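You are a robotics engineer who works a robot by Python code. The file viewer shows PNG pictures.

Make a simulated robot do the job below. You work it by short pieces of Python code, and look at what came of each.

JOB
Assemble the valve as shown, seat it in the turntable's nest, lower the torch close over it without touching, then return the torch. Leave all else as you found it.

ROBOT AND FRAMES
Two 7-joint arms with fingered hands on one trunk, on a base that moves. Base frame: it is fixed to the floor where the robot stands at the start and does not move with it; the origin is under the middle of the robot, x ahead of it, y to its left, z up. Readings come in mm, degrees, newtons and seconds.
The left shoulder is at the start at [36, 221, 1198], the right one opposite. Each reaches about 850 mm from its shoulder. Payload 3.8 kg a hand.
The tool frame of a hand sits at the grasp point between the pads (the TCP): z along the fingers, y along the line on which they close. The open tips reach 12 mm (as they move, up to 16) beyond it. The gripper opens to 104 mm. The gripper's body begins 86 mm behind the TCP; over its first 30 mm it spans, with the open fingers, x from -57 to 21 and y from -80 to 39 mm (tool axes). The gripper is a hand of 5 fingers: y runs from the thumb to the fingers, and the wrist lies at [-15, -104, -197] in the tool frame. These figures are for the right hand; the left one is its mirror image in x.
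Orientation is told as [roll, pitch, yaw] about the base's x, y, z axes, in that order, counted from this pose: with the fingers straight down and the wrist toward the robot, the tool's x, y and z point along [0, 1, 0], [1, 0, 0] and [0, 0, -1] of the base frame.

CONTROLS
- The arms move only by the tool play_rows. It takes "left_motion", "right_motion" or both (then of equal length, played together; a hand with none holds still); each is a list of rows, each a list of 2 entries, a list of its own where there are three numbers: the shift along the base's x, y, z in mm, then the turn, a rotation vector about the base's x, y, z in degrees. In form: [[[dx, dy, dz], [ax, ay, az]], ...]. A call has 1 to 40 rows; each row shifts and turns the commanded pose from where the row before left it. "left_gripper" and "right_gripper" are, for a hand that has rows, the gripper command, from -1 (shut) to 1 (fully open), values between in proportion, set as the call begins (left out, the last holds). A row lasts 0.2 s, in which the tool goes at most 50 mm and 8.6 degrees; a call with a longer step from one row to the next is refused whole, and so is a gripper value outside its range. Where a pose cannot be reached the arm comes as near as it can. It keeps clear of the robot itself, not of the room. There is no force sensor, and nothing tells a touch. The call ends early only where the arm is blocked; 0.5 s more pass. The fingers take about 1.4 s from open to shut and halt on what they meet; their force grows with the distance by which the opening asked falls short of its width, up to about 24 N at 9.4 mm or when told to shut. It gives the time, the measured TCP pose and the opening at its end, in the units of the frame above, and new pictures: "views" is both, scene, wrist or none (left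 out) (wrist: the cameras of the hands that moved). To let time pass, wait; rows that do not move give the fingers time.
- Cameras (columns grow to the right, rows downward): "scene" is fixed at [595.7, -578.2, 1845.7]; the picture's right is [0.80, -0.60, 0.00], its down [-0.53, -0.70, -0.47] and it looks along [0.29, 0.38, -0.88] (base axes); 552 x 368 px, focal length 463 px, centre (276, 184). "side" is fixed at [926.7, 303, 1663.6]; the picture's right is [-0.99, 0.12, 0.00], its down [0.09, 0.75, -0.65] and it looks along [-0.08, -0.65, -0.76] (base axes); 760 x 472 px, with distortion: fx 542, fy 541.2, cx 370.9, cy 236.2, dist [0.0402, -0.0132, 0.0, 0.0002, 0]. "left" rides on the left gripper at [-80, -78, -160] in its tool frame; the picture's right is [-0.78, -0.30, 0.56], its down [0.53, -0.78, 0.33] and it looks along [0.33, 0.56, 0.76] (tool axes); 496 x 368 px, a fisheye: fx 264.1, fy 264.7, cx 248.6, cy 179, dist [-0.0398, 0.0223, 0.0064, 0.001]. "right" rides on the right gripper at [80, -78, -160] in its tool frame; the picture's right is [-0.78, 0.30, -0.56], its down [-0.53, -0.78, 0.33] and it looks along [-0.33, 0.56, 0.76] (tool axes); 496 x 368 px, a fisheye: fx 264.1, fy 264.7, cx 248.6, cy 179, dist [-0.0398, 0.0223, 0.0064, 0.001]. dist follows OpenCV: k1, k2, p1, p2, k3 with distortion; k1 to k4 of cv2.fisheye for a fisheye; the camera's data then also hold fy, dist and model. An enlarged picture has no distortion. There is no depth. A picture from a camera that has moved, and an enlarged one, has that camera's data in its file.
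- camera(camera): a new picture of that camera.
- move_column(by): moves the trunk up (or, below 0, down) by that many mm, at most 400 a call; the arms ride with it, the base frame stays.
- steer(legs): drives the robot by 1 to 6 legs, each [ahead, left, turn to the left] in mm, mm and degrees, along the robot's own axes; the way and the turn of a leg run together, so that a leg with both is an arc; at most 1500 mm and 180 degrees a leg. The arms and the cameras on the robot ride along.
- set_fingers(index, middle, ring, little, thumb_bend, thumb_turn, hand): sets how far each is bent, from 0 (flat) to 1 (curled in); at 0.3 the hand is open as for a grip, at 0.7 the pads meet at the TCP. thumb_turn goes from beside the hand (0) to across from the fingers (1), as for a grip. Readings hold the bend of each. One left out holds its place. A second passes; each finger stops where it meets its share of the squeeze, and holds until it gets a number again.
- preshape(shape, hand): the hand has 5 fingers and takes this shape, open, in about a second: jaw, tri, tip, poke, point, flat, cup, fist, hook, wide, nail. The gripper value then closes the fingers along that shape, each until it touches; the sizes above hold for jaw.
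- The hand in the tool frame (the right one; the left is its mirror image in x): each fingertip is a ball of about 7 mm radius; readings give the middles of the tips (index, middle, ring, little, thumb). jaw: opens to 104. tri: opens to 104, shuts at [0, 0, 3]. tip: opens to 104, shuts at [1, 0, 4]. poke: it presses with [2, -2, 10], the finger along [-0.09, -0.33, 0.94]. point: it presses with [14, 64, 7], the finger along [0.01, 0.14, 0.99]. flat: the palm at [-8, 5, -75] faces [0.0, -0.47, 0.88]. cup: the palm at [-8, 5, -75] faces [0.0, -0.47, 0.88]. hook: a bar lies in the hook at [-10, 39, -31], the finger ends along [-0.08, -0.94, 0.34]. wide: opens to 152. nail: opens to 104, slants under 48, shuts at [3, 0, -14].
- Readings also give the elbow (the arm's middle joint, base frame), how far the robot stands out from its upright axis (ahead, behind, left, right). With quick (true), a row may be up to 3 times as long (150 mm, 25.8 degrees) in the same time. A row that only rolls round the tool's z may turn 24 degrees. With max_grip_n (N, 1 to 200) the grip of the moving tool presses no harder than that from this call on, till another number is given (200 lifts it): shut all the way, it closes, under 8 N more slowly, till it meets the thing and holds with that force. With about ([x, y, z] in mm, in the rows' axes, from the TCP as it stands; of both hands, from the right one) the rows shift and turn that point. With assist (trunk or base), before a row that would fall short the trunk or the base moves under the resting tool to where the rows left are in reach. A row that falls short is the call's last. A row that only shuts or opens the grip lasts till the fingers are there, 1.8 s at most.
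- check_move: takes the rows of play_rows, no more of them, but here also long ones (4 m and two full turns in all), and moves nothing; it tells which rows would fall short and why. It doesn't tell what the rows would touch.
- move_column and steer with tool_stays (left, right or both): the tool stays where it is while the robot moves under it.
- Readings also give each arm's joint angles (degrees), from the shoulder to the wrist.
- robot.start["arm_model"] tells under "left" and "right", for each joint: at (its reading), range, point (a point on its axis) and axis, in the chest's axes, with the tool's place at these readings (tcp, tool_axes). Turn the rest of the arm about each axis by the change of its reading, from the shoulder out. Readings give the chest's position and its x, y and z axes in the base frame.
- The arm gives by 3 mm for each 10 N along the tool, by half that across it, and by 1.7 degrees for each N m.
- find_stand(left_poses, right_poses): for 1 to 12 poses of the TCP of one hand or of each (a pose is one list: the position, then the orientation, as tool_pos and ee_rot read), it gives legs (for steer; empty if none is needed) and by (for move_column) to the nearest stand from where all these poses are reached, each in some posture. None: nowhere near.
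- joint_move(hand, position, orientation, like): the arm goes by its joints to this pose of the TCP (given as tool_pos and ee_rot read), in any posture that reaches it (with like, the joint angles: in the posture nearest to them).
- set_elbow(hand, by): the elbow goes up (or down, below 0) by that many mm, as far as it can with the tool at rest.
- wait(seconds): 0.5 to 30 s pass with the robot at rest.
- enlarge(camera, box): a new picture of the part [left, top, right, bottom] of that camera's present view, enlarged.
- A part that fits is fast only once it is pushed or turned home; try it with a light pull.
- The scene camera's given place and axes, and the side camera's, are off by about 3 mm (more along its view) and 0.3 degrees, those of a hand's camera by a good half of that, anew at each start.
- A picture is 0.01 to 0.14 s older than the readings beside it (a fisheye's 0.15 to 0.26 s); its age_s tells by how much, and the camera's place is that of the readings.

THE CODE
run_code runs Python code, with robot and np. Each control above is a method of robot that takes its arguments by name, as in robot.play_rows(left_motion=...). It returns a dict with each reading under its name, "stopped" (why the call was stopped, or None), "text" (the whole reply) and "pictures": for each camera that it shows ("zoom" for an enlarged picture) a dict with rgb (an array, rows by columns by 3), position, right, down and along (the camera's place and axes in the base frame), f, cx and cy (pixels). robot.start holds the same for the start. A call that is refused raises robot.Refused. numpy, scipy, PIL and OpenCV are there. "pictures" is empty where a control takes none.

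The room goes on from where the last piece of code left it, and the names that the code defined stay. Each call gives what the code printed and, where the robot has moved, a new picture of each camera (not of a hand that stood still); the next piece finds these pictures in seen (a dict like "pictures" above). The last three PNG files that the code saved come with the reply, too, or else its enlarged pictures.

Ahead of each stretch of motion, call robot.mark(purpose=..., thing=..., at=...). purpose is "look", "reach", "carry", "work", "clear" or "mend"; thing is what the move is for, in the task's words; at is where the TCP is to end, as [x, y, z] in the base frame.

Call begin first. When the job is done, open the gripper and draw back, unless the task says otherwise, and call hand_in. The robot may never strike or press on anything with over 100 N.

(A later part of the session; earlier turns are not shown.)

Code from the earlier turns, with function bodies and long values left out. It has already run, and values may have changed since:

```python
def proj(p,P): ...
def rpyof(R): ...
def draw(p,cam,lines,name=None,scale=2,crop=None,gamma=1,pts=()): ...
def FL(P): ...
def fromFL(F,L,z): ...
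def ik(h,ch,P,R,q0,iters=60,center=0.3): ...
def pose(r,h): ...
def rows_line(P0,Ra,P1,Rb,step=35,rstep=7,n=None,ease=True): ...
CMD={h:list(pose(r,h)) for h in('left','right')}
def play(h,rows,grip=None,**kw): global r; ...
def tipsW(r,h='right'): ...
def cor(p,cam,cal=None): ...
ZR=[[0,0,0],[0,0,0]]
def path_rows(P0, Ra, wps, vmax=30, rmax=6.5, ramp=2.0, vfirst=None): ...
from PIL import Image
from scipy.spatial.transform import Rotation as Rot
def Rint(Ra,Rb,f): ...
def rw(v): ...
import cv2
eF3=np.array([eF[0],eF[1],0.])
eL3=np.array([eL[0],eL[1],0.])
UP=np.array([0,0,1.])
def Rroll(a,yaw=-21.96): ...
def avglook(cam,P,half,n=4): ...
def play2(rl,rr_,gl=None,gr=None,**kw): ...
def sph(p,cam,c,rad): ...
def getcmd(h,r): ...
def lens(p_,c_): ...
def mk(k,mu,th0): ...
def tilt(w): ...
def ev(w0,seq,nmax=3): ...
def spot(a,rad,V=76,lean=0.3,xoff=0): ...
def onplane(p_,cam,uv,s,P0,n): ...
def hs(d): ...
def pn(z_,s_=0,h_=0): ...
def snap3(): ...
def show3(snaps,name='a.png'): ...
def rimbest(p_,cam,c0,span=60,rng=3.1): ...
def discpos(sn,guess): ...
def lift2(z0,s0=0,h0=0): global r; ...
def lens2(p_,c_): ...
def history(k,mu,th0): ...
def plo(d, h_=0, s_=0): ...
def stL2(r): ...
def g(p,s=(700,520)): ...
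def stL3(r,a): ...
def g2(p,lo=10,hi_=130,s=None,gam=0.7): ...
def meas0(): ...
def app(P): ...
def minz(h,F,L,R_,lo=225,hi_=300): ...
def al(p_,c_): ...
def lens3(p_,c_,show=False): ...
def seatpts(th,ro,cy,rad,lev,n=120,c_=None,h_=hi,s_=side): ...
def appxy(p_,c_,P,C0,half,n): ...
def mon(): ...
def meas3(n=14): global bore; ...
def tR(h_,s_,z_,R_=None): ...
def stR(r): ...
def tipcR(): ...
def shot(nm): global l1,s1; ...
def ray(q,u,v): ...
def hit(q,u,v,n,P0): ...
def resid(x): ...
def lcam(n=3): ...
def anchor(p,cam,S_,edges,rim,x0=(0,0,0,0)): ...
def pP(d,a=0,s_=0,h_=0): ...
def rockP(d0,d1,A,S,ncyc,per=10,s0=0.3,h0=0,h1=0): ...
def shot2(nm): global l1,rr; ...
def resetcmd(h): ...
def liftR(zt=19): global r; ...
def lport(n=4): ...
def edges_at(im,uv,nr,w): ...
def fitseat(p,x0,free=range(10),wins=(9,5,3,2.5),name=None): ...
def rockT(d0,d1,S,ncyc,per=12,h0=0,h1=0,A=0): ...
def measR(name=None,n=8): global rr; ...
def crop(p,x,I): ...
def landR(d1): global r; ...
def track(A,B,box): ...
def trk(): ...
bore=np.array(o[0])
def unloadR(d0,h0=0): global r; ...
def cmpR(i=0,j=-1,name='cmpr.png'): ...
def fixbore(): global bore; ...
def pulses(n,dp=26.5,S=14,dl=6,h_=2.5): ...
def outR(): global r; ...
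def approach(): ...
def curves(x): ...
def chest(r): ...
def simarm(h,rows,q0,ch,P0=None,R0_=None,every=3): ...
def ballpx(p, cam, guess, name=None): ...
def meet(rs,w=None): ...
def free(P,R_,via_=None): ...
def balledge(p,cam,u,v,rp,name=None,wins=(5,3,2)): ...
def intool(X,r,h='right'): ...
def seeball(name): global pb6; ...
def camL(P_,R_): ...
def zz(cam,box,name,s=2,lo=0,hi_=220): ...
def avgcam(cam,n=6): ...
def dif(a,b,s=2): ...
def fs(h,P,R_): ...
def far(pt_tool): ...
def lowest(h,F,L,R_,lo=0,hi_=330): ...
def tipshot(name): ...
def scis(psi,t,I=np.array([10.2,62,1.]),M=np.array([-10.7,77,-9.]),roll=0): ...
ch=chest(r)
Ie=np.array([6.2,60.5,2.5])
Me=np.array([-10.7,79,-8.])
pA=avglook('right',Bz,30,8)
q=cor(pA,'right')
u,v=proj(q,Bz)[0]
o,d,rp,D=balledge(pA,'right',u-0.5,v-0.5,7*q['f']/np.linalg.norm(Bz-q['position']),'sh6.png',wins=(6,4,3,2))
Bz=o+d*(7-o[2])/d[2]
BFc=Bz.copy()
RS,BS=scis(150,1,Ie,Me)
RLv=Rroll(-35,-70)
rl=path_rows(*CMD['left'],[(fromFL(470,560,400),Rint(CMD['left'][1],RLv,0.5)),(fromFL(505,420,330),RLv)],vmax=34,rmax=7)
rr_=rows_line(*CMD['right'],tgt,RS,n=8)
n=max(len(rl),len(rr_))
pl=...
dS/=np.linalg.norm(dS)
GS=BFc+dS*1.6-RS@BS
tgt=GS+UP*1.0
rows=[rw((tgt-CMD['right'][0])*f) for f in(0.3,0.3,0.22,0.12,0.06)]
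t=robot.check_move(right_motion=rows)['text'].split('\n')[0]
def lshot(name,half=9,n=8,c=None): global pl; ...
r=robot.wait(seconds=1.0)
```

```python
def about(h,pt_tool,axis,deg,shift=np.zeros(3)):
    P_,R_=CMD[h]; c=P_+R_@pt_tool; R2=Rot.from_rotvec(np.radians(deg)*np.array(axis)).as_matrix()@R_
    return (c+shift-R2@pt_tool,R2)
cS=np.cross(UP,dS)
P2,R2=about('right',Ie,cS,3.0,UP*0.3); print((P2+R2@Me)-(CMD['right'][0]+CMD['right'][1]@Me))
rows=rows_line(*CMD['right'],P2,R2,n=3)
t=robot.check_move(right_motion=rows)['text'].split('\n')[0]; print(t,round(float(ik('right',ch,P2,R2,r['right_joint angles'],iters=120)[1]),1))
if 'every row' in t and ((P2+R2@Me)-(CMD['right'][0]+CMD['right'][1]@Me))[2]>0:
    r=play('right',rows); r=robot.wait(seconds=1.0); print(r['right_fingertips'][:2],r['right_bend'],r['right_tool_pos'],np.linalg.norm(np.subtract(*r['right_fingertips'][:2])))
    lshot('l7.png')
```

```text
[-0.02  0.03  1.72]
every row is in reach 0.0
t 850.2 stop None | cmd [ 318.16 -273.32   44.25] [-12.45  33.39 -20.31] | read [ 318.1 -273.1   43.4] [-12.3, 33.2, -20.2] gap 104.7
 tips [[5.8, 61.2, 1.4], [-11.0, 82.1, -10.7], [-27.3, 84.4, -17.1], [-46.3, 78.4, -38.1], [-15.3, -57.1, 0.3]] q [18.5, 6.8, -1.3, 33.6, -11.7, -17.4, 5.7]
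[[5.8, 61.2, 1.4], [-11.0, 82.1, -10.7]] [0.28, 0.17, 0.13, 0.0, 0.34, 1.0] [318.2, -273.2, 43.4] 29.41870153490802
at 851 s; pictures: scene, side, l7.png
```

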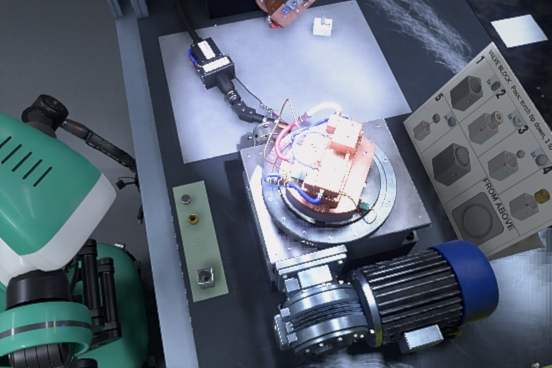

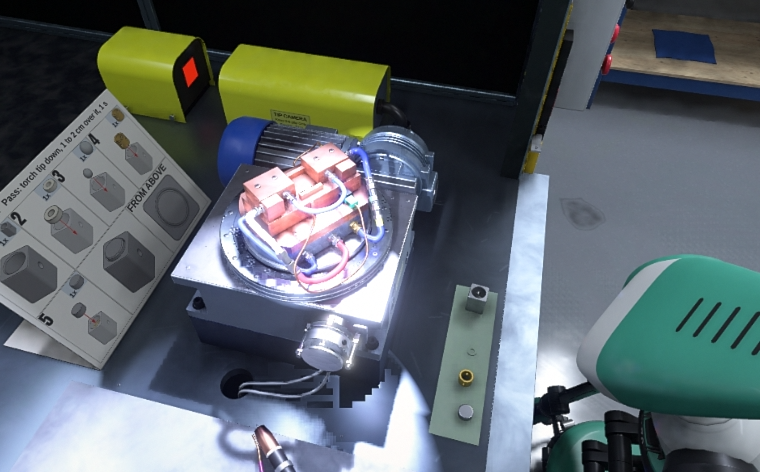

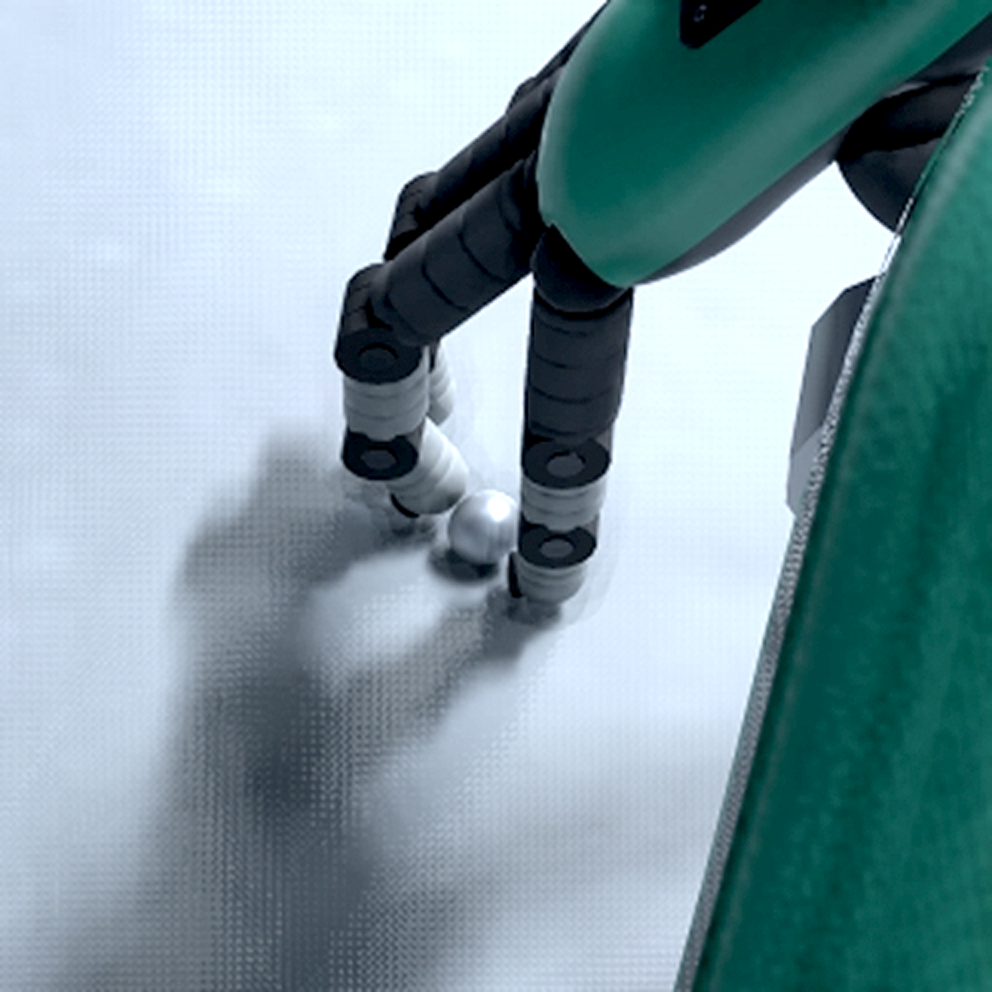

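```python
r=play('right',[rw([0,0,0.8])])
r=robot.set_fingers(hand='right',middle=0.28); r=robot.wait(seconds=0.6); print(r['right_fingertips'][:2],r['right_bend'],r['right_tool_pos'],np.linalg.norm(np.subtract(*r['right_fingertips'][:2])))
lshot('l8.png')
```

```text
t 851.7 stop None | cmd [ 318.16 -273.32   45.05] [-12.45  33.39 -20.31] | read [ 315.9 -272.6   43.8] [-12.3, 33.5, -20.2] gap 104.6
 tips [[5.8, 61.2, 1.4], [-11.0, 82.1, -10.7], [-27.3, 84.4, -17.1], [-46.3, 78.4, -38.1], [-15.3, -57.1, 0.3]] q [18.2, 6.9, -1.3, 34.2, -11.5, -17.9, 5.5]
[[6.1, 60.1, 1.4], [-11.3, 80.1, -6.6]] [0.29, 0.18, 0.13, 0.0, 0.34, 1.0] [318.0, -273.2, 45.1] 27.69043156037839
at 854 s; pictures: scene, side, l8.png
```

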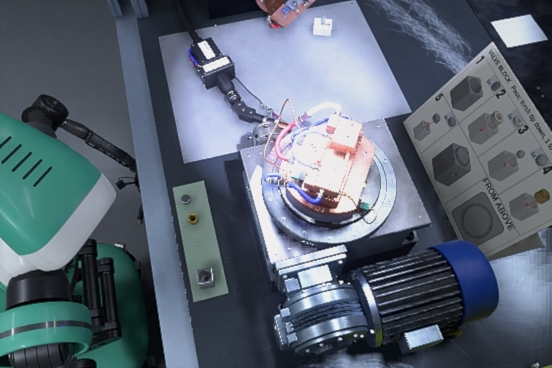

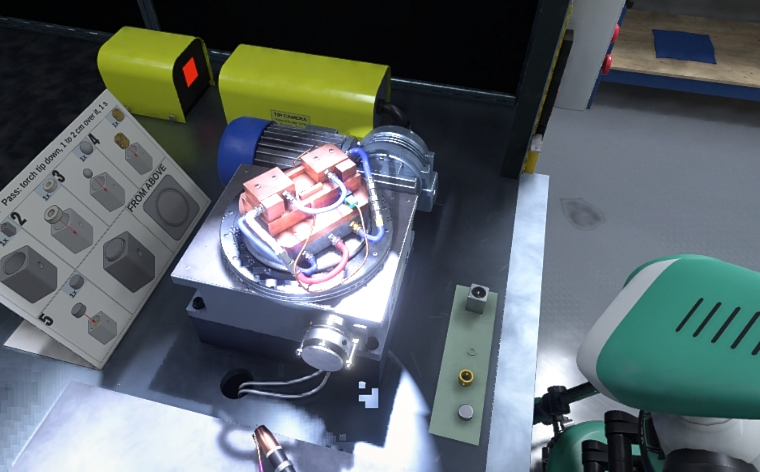

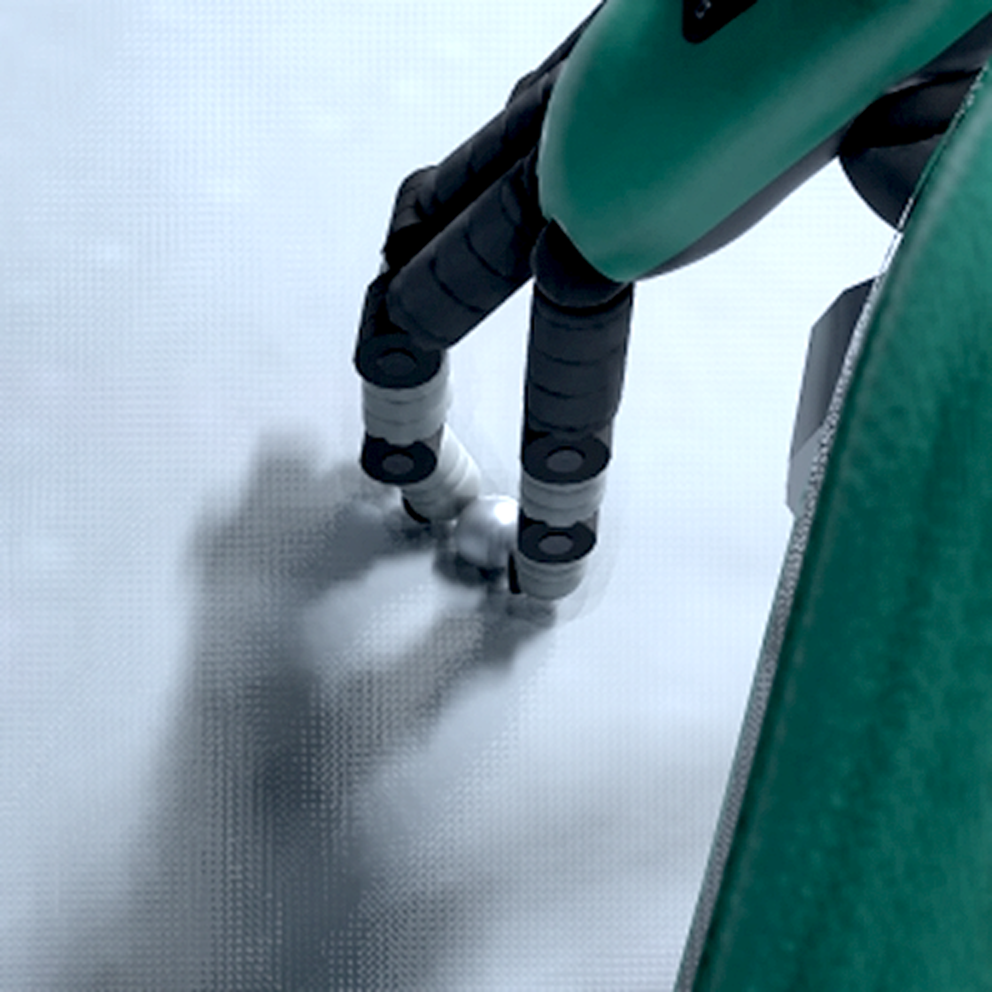

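```python
Mc=np.array([-11,79.5,-6.5])
P2,R2=about('right',Mc,cS,2.2,UP*0.2); print((P2+R2@Ie)-(CMD['right'][0]+CMD['right'][1]@Ie))
rows=rows_line(*CMD['right'],P2,R2,n=3)
t=robot.check_move(right_motion=rows)['text'].split('\n')[0]; print(t,round(float(ik('right',ch,P2,R2,r['right_joint angles'],iters=120)[1]),1))
if 'every row' in t:
    r=play('right',rows)
r=robot.set_fingers(hand='right',middle=0.28); r=robot.wait(seconds=0.5); print(r['right_fingertips'][:2],r['right_bend'],r['right_tool_pos'],np.linalg.norm(np.subtract(*r['right_fingertips'][:2])))
lshot('l9.png')
```

```text
[ 0.01 -0.02 -0.84]
every row is in reach 0.0
t 854.3 stop None | cmd [ 317.33 -272.26   42.71] [-13.81  31.51 -21.03] | read [ 317.  -272.2   42.5] [-13.9, 31.7, -21.0] gap 104.3
 tips [[6.1, 60.1, 1.4], [-11.3, 80.1, -6.6], [-27.3, 84.4, -17.1], [-46.3, 78.4, -38.1], [-15.3, -57.1, 0.3]] q [17.9, 5.1, 2.2, 33.4, -21.2, -15.2, 11.2]
[[7.4, 60.8, 1.2], [-11.6, 79.3, -6.5]] [0.29, 0.18, 0.13, 0.0, 0.34, 1.0] [317.4, -272.4, 42.0] 27.614126819437907
at 856 s; pictures: scene, side, l9.png
```

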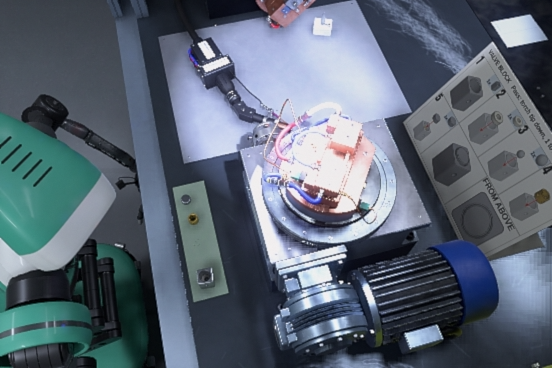

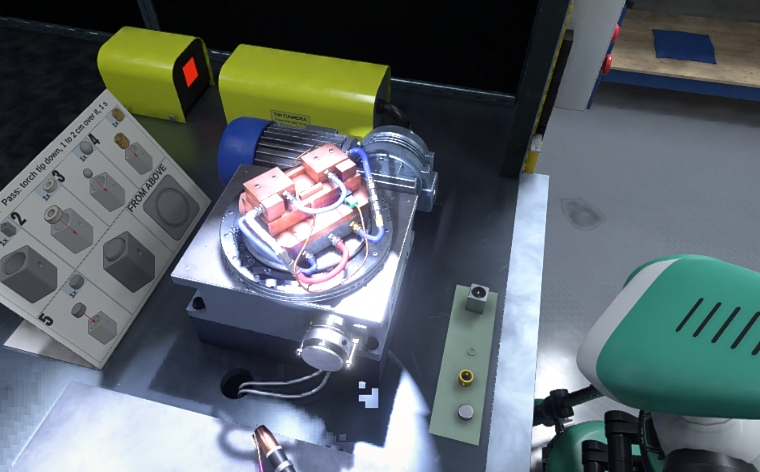

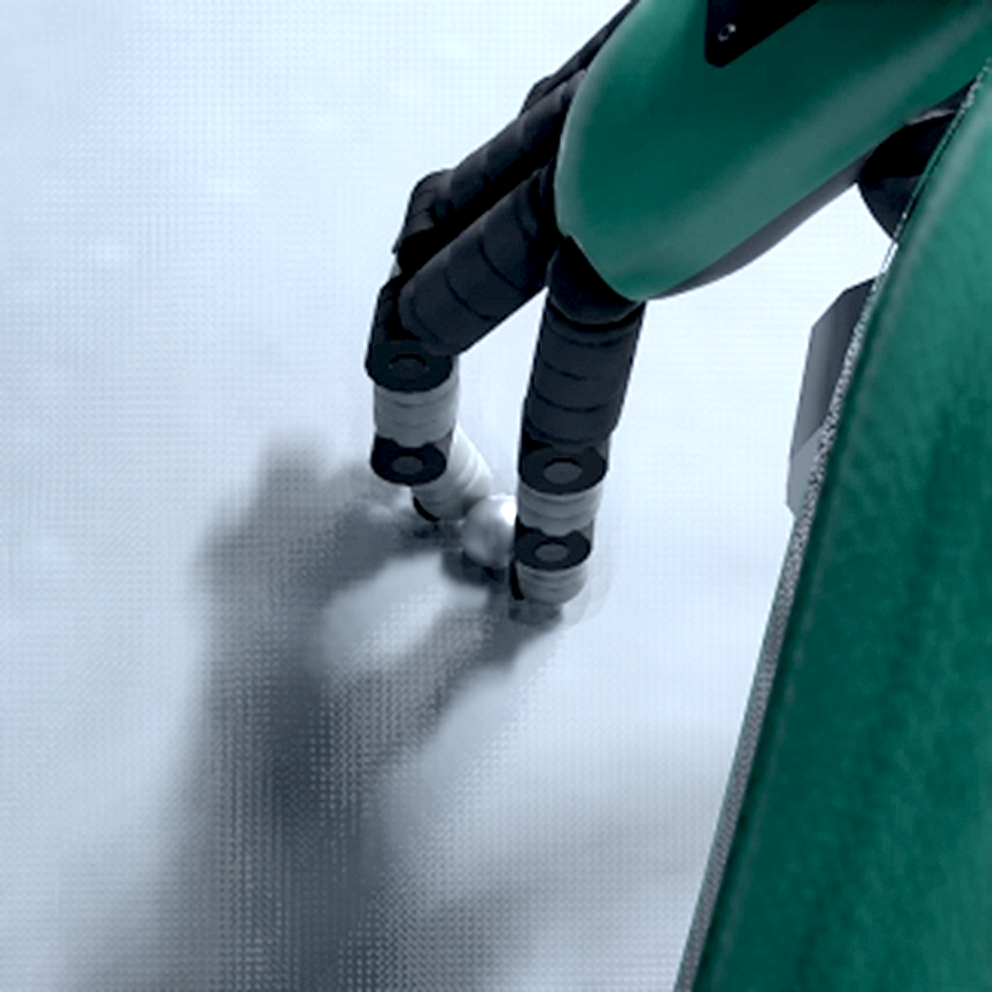

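```python
r=play('right',[rw([0,0,z]) for z in(0.6,0.8,1.2,1.8,2.5,3,2.1)]); print(np.linalg.norm(np.subtract(*r['right_fingertips'][:2])),r['right_bend'])
lshot('l10.png')
```

```text
t 857.8 stop None | cmd [ 317.33 -272.26   54.71] [-13.81  31.51 -21.03] | read [ 315.9 -270.4   54.4] [-14.0, 31.6, -21.1] gap 104.6
 tips [[7.4, 60.8, 1.2], [-11.4, 78.7, -6.9], [-27.3, 84.4, -17.1], [-46.3, 78.4, -38.1], [-15.3, -57.1, 0.3]] q [12.8, 5.8, 0.5, 43.1, -16.5, -19.8, 8.6]
27.193013808697266 [0.29, 0.18, 0.13, 0.0, 0.34, 1.0]
at 858 s; pictures: scene, right, side, l10.png
```

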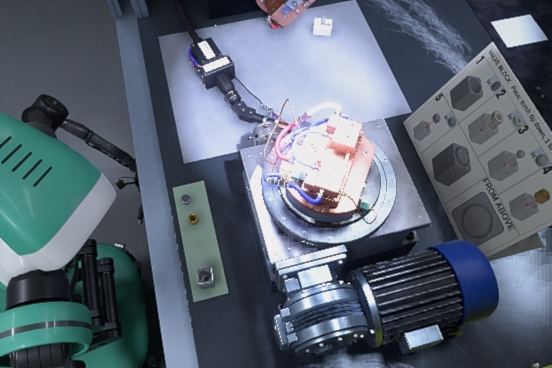

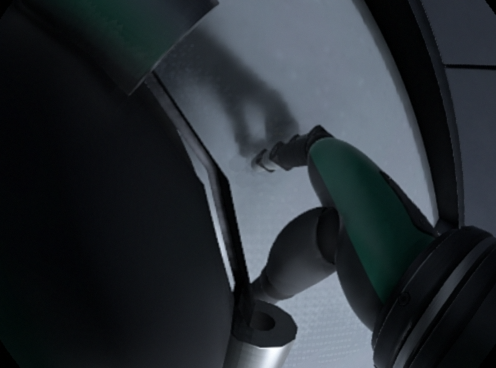

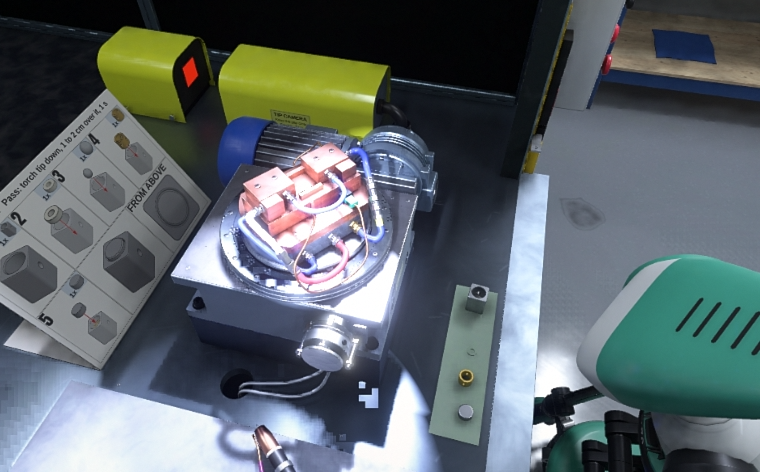

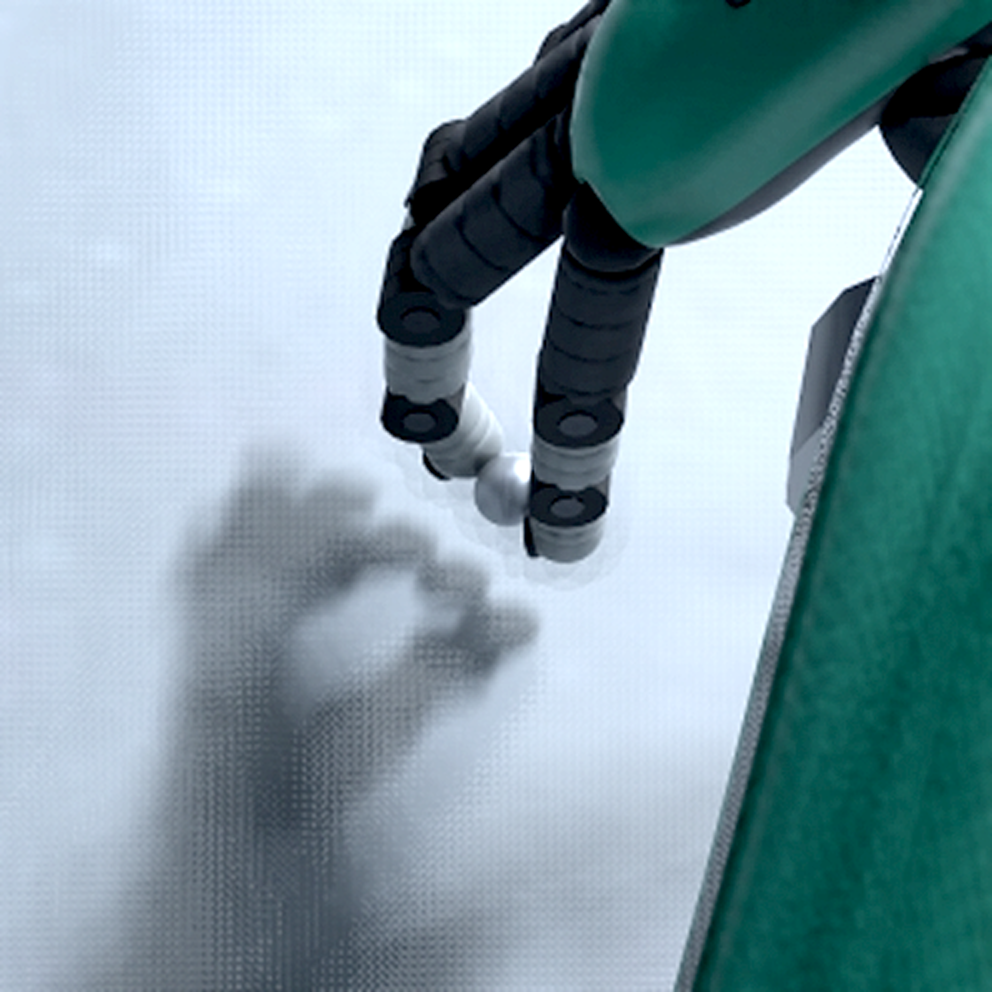

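```python
r=robot.wait(seconds=1); lshot('l11.png',n=12); plA=pl
r=robot.wait(seconds=6); lshot('l12.png',n=12); plB=pl; print(r['right_fingertips'][:2],r['right_tool_pos'])
def reg(a,b,box):
    x0,y0,x1,y1=box; A=a['rgb'][y0:y1,x0:x1].astype(np.float32).mean(2); B=b['rgb'][y0:y1,x0:x1].astype(np.float32).mean(2)
    M=np.eye(2,3,dtype=np.float32); cv2.findTransformECC(A,B,M,cv2.MOTION_TRANSLATION,(3,100,1e-6),None,1); return np.round(M[:,2]/2.6,2)
print('ball',reg(plA,plB,(234,232,262,268)),'index',reg(plA,plB,(264,225,310,285)),'middle',reg(plA,plB,(186,190,236,242)))
f=lambda p:cv2.resize(g2(p,10,130)[180:300,180:320],None,fx=5,fy=5,interpolation=cv2.INTER_CUBIC)
Image.fromarray(np.hstack([f(plA),f(plB)])).save('l13.png')
```

```text
[[7.4, 60.8, 1.2], [-11.4, 78.7, -6.9]] [315.9, -270.5, 54.3]
ball [0.04 0.02] index [0.04 0.04] middle [0.04 0.04]
at 865 s; pictures: scene, side, l11.png, l12.png, l13.png
```

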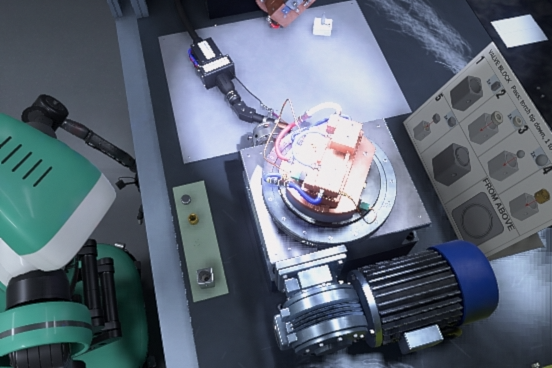

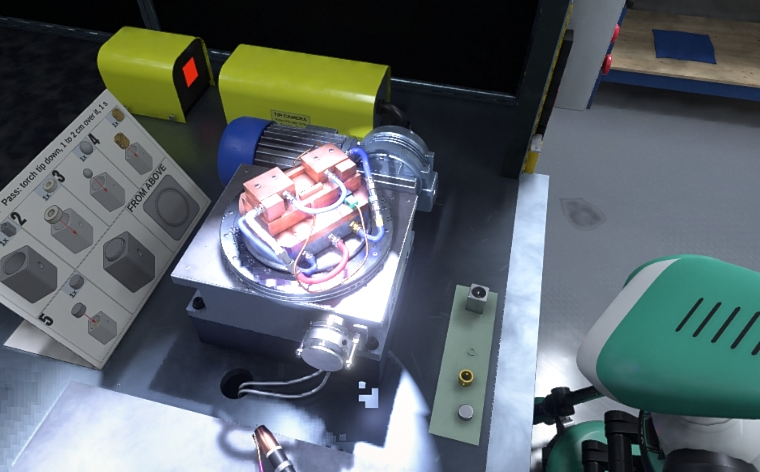

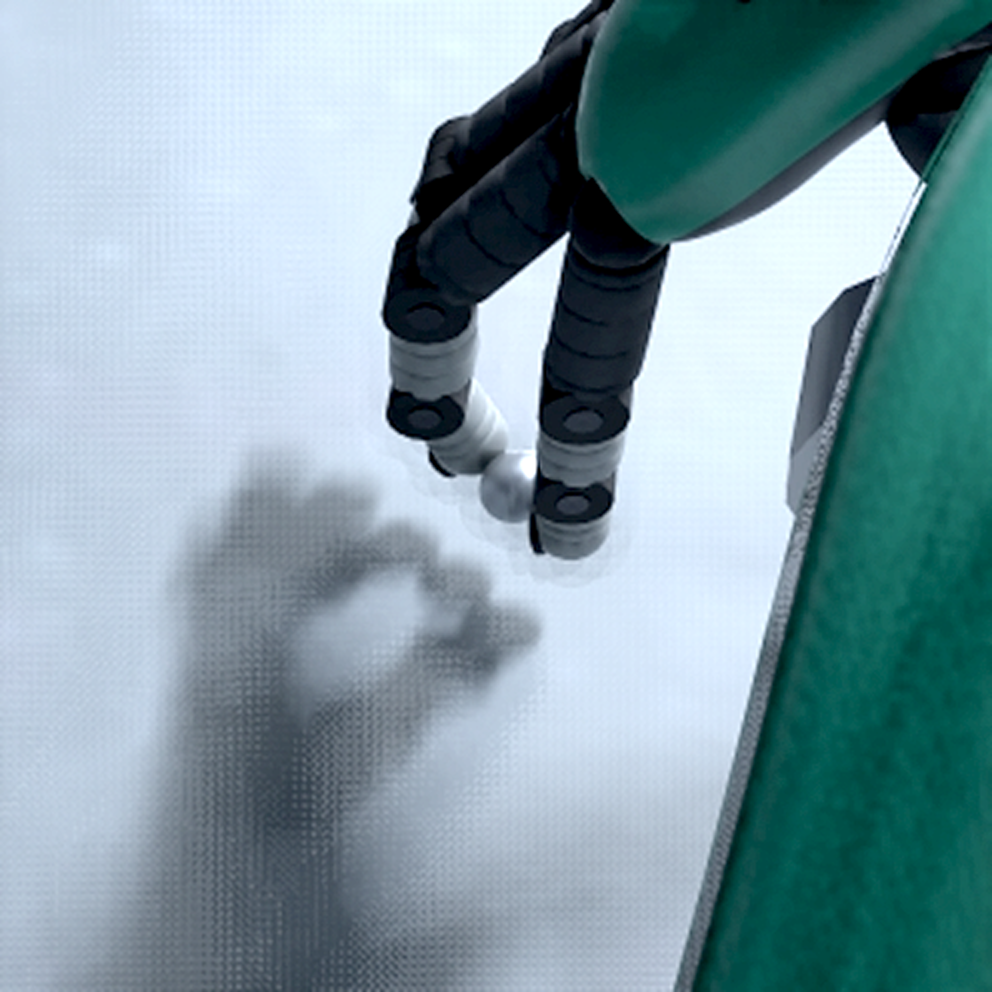

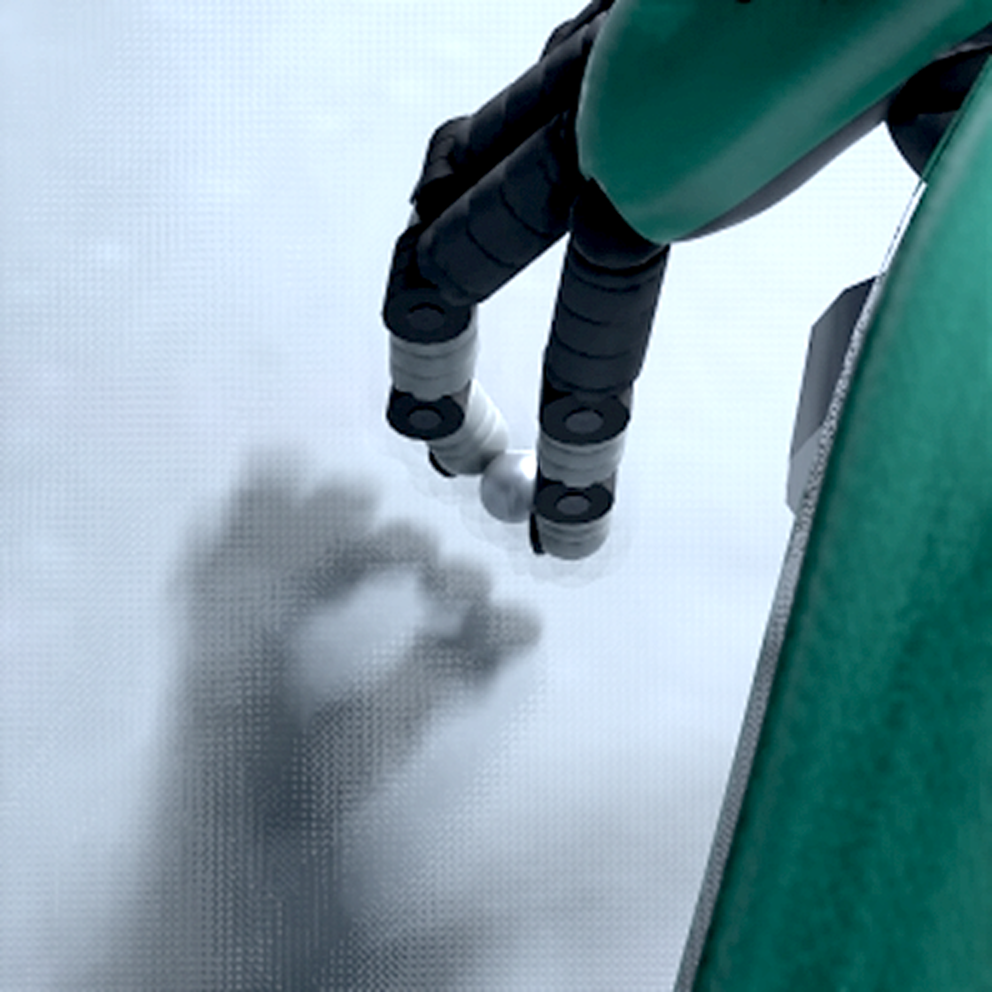

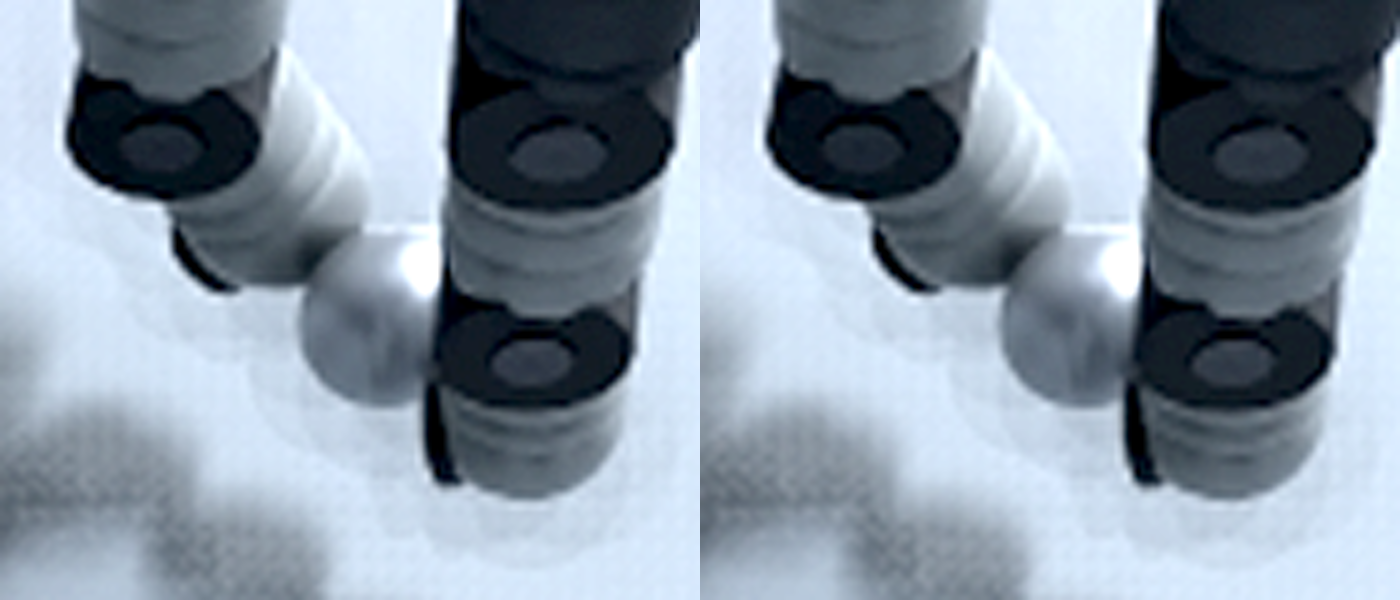

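```python
Pr0=CMD['right'][0].copy()
rows=path_rows(Pr0,CMD['right'][1],[(Pr0+UP*120-eL3*12,None),(Pr0+UP*270-eF3*28-eL3*28,None)],vmax=20,ramp=4)
rows=[[a,[0,0,0]] for a,b in rows]
t=robot.check_move(left_motion=rows,right_motion=rows)['text'].split('\n')[0]; print(t,len(rows))
BSc=(np.array([7.0,60.8,1.3])+np.array([-11.4,79,-6.7]))/2
def lcheck(name):
    global plC
    P_,R_=pose(r,'right'); plC=avglook('left',P_+R_@BSc,9,10)
    A=g2(plB,10,130); B=g2(plC,10,int(np.percentile(plC['rgb'],92)*1.1))
    T_=cv2.cvtColor(A[200:290,262:318],cv2.COLOR_RGB2GRAY); G=cv2.cvtColor(B,cv2.COLOR_RGB2GRAY)
    e=lambda I:cv2.GaussianBlur(np.hypot(cv2.Sobel(I.astype(np.float32),5,1,0),cv2.Sobel(I.astype(np.float32),5,0,1)),(0,0),1)
    m=cv2.matchTemplate(e(G),e(T_),cv2.TM_CCOEFF_NORMED); _,sc_,_,loc=cv2.minMaxLoc(m); dx,dy=loc[0]-262,loc[1]-200; print('match',round(sc_,2),dx,dy)
    B2=cv2.warpAffine(B,np.float32([[1,0,-dx],[0,1,-dy]]),B.shape[1::-1])
    f=lambda I:cv2.resize(I[180:300,180:320],None,fx=5,fy=5,interpolation=cv2.INTER_CUBIC).copy()
    a,b=f(A),f(B2)
    for I in(a,b): cv2.circle(I,(392,316),91,(255,0,0),1,cv2.LINE_AA)
    Image.fromarray(np.hstack([a,b])).save(name)
if 'every row' in t:
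    robot.mark(purpose='carry',thing='steel ball',at=[float(v) for v in bore+UP*50])
    r=play2(rows,rows); print(r['right_fingertips'][:2],r['right_joint angles'],r['left_joint angles'],FL(r['left_elbow']))
    lcheck('l14.png')
```

```text
left hand would fall short: row 17 (row 17: joint 4 at its end (1 is at the shoulder); short by 8.0 mm and 0.0 degrees; the last pose is in reach with the trunk moved by 50.0 mm; with assist the robot looks for a place from which the rows are in reach) 18
at 865 s; pictures: scene, side
```

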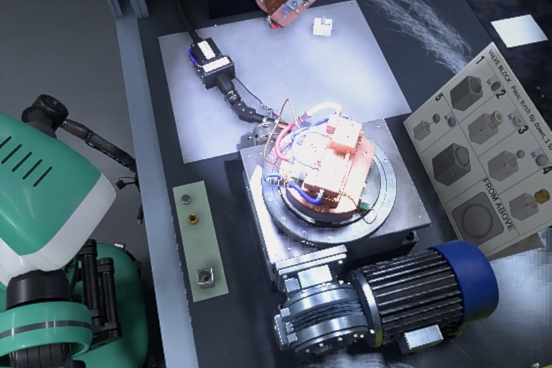

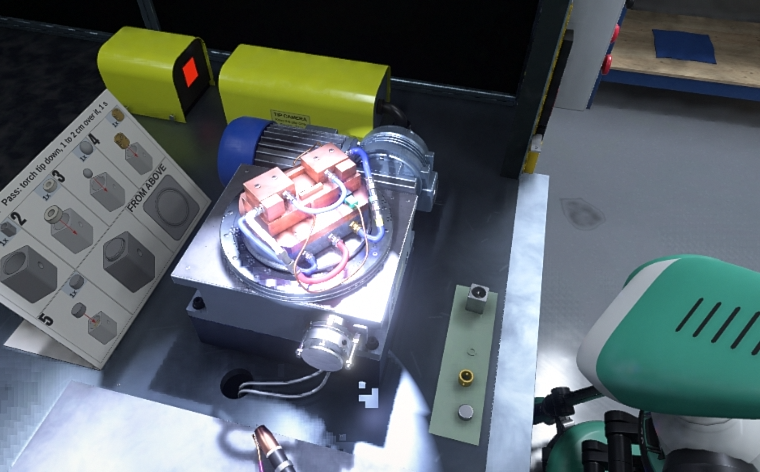

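```python
rows=path_rows(Pr0,CMD['right'][1],[(Pr0+UP*100-eL3*10,None),(Pr0+UP*200-eF3*26-eL3*24,None)],vmax=20,ramp=4)
rows=[[a,[0,0,0]] for a,b in rows]
t=robot.check_move(left_motion=rows,right_motion=rows)['text'].split('\n')[0]; print(t,len(rows))
if 'every row' in t:
    robot.mark(purpose='carry',thing='steel ball',at=[float(v) for v in bore+UP*50])
    r=play2(rows,rows); print(r['right_fingertips'][:2],r['right_joint angles'],r['left_joint angles'],FL(r['left_elbow']))
    lcheck('l14.png')
```

```text
every row is in reach 15
left cmd [592.3 188.1 530. ] [-35.   0. -70.] read [592.1, 189.1, 530.8] [-35.0, -0.1, -70.1] gap 64.3
right cmd [ 284.2 -284.8  254.7] [-13.8  31.5 -21. ] read [283.5, -283.7, 253.9] [-14.0, 31.6, -21.1] gap 104.6
t 868.2 stopped None
[[7.4, 60.8, 1.2], [-11.4, 78.7, -6.9]] [-27.1, 21.3, 1.3, 110.1, -0.3, -48.1, 9.8] [21.3, 114.8, -49.4, 136.4, -6.1, 26.1, 89.2] [387.45 672.16 968.2 ]
match 0.96 -12 9
at 868 s; pictures: scene, right, left, side, l14.png
```

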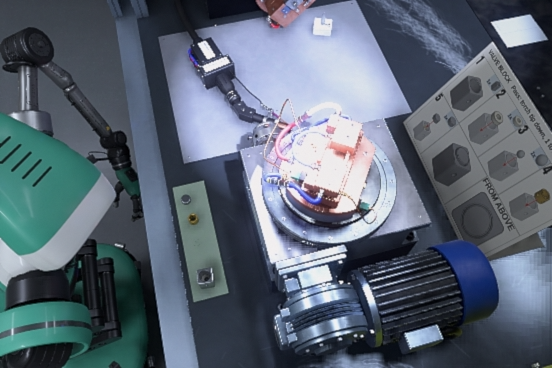

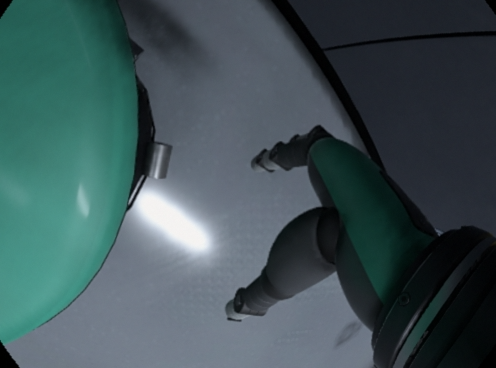

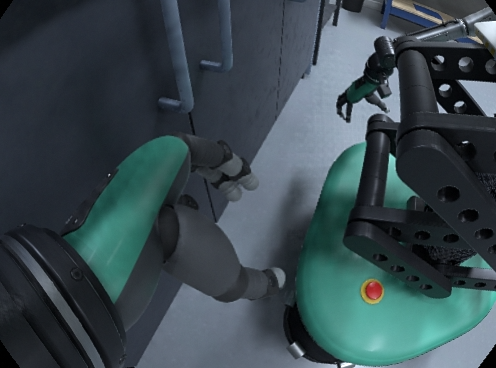

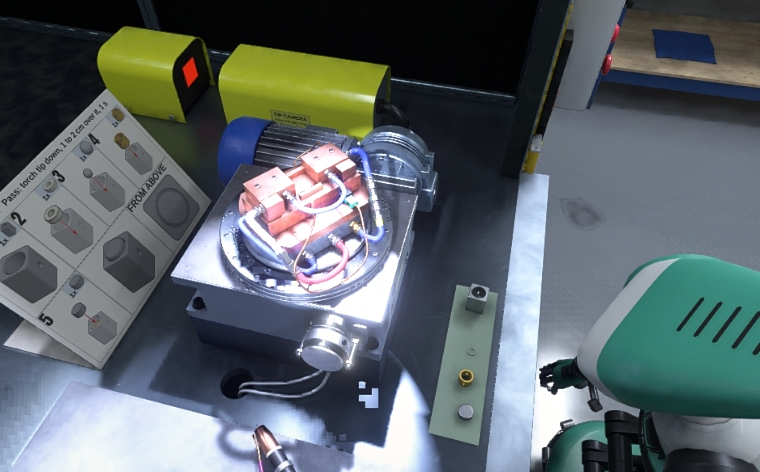

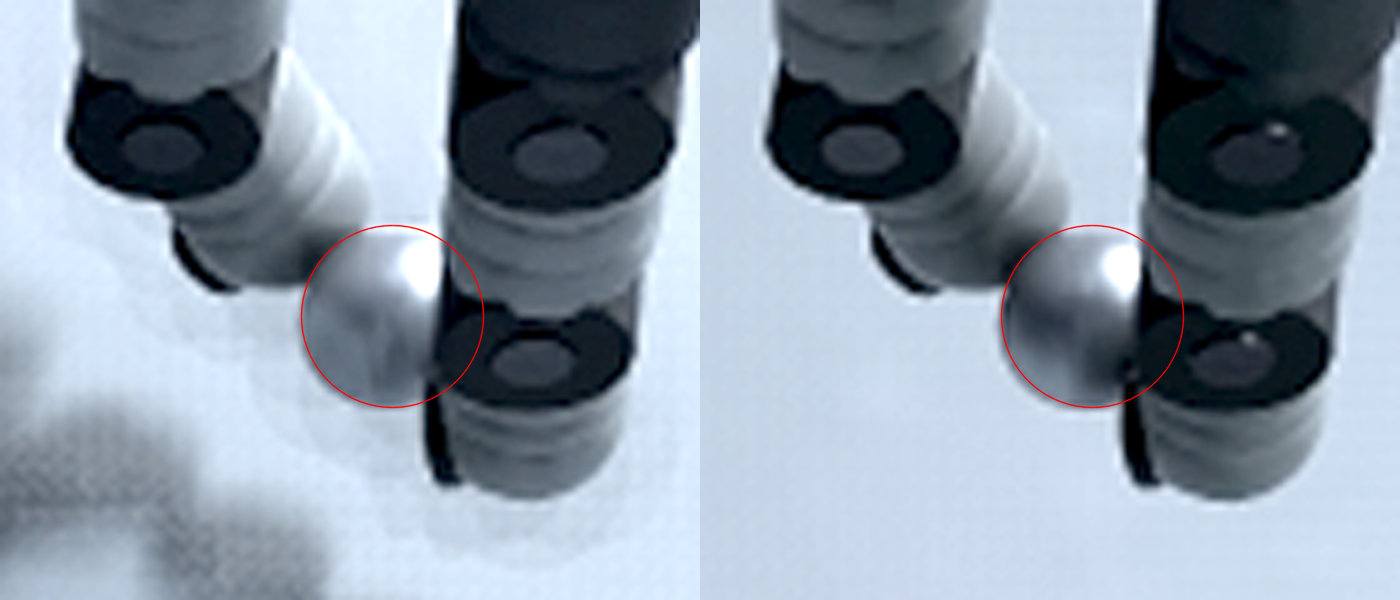

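```python
cl,cr=[a.copy() for a in CMD['left']],[a.copy() for a in CMD['right']]
r=robot.move_column(by=394); print(r['stopped'],r['trunk travel left (down, up)'],r['right_joint angles'],r['left_joint angles'],r['right_fingertips'][:2]); print([l for l in r['text'].split('\n') if 'reach' in l])
resetcmd('left'); resetcmd('right'); ch=chest(r)
print(CMD['right'][0]-cr[0],CMD['left'][0]-cl[0],rpyof(CMD['right'][1]),FL(r['right_elbow']))
lcheck('l15.png')
```

```text
None [-394.0, 62.0] [-26.3, 19.2, -5.1, 86.1, 2.9, -53.1, 4.2] [-67.9, 118.1, 14.2, 107.2, 3.2, 32.1, 94.5] [[7.4, 60.8, 1.2], [-11.4, 78.7, -6.9]]
[]
[ -1.84  -0.21 393.09] [  2.37  -1.64 394.7 ] [-13.9  31.5 -21. ] [ 118.73 -138.01 1067.5 ]
match 0.96 -8 19
at 874 s; pictures: scene, right, left, side, l15.png
```

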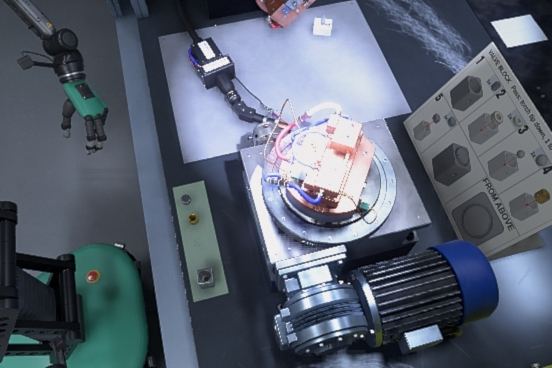

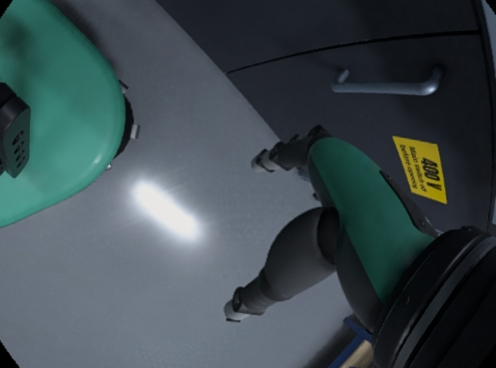

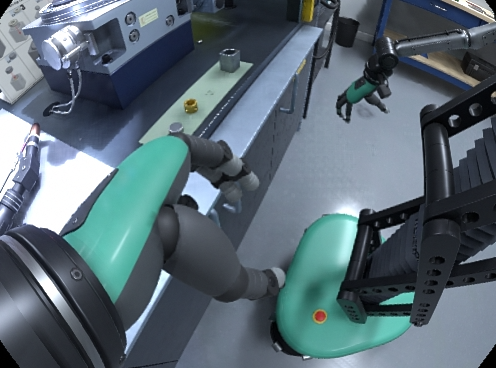

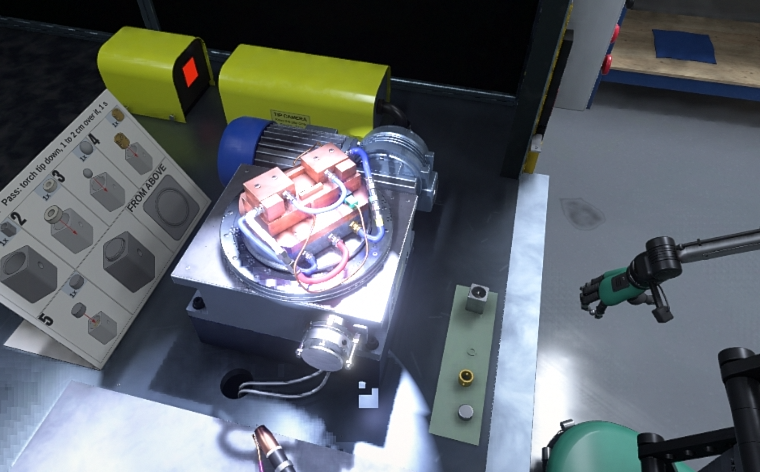

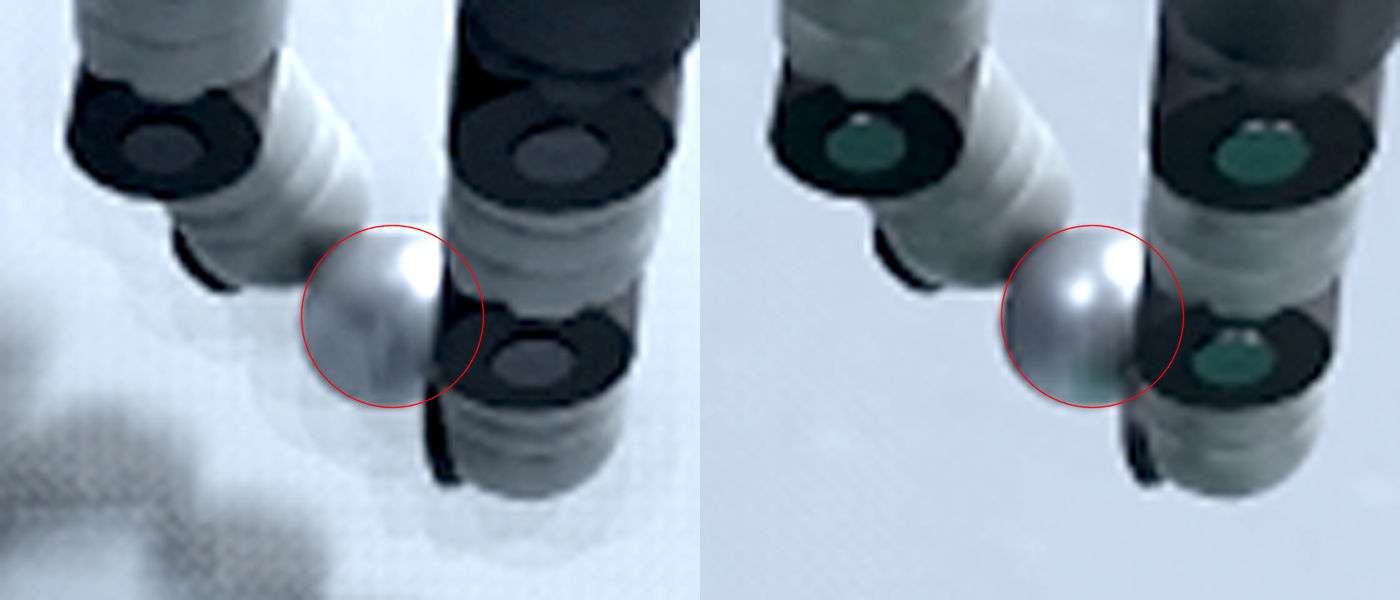

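```python
Pc,Rc=CMD['right']; RC=Rc.copy(); Bn=Pc+Rc@BSc; print(FL(Bn))
off=-RC@BSc
wps=[(fromFL(428,-110,740)+off,None),(fromFL(440,-40,860)+off,None),(fromFL(540,0,895)+off,None),(fromFL(660,20,890)+off,None),(bore+UP*22+off,None)]
rowsB=[[a,[0,0,0]] for a,b in path_rows(Pc,Rc,wps,vmax=20,ramp=4)]
t=robot.check_move(right_motion=rowsB)['text'].split('\n')[0]; print(t,len(rowsB))
simarm('right',rowsB,r['right_joint angles'],ch,every=4)
```

```text
[ 429.75 -159.18  613.96]
every row is in reach 32
0 [ 368. -158.  650.] elbow [ 117. -139. 1068.] wrist [ 381. -125.  871.] err 0.0 marg 39 [-27.  19.  -5.  87.   3. -53.   4.]
4 [ 366. -139.  704.] elbow [  92. -146. 1082.] wrist [ 379. -106.  925.] err 0.0 marg 33 [-33.  21.  -5. 102.   3. -63.   7.]
8 [ 367. -108.  777.] elbow [  73. -150. 1095.] wrist [379. -75. 998.] err 0.0 marg 25 [-37.  22.  -5. 119.   1. -75.   9.]
12 [367. -62. 854.] elbow [  71. -144. 1093.] wrist [ 379.  -29. 1075.] err 0.0 marg 10 [-38.  21.  -9. 134.  -2. -90.  12.]
16 [392. -34. 904.] elbow [ 107. -133. 1070.] wrist [ 404.   -1. 1125.] err 0.0 marg 6 [ -29.   19.  -14.  138.   -4. -103.   13.]
20 [468.  -4. 928.] elbow [ 199. -101. 1040.] wrist [ 481.   29. 1149.] err 0.0 marg 2 [  -9.   13.  -19.  128.   -4. -113.   11.]
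24 [546.  15. 927.] elbow [ 273.  -77. 1041.] wrist [ 558.   48. 1148.] err 0.0 marg 3 [   6.    9.  -20.  112.   -3. -112.   10.]
28 [619.  23. 915.] elbow [ 334.  -62. 1059.] wrist [ 632.   56. 1136.] err 0.0 marg 9 [  19.    6.  -21.   94.   -1. -106.   10.]
31 [638.  24. 901.] elbow [ 349.  -61. 1066.] wrist [ 651.   57. 1122.] err 0.0 marg 12 [  22.    6.  -22.   87.    0. -103.   11.]
at 874 s; pictures: scene, side
```

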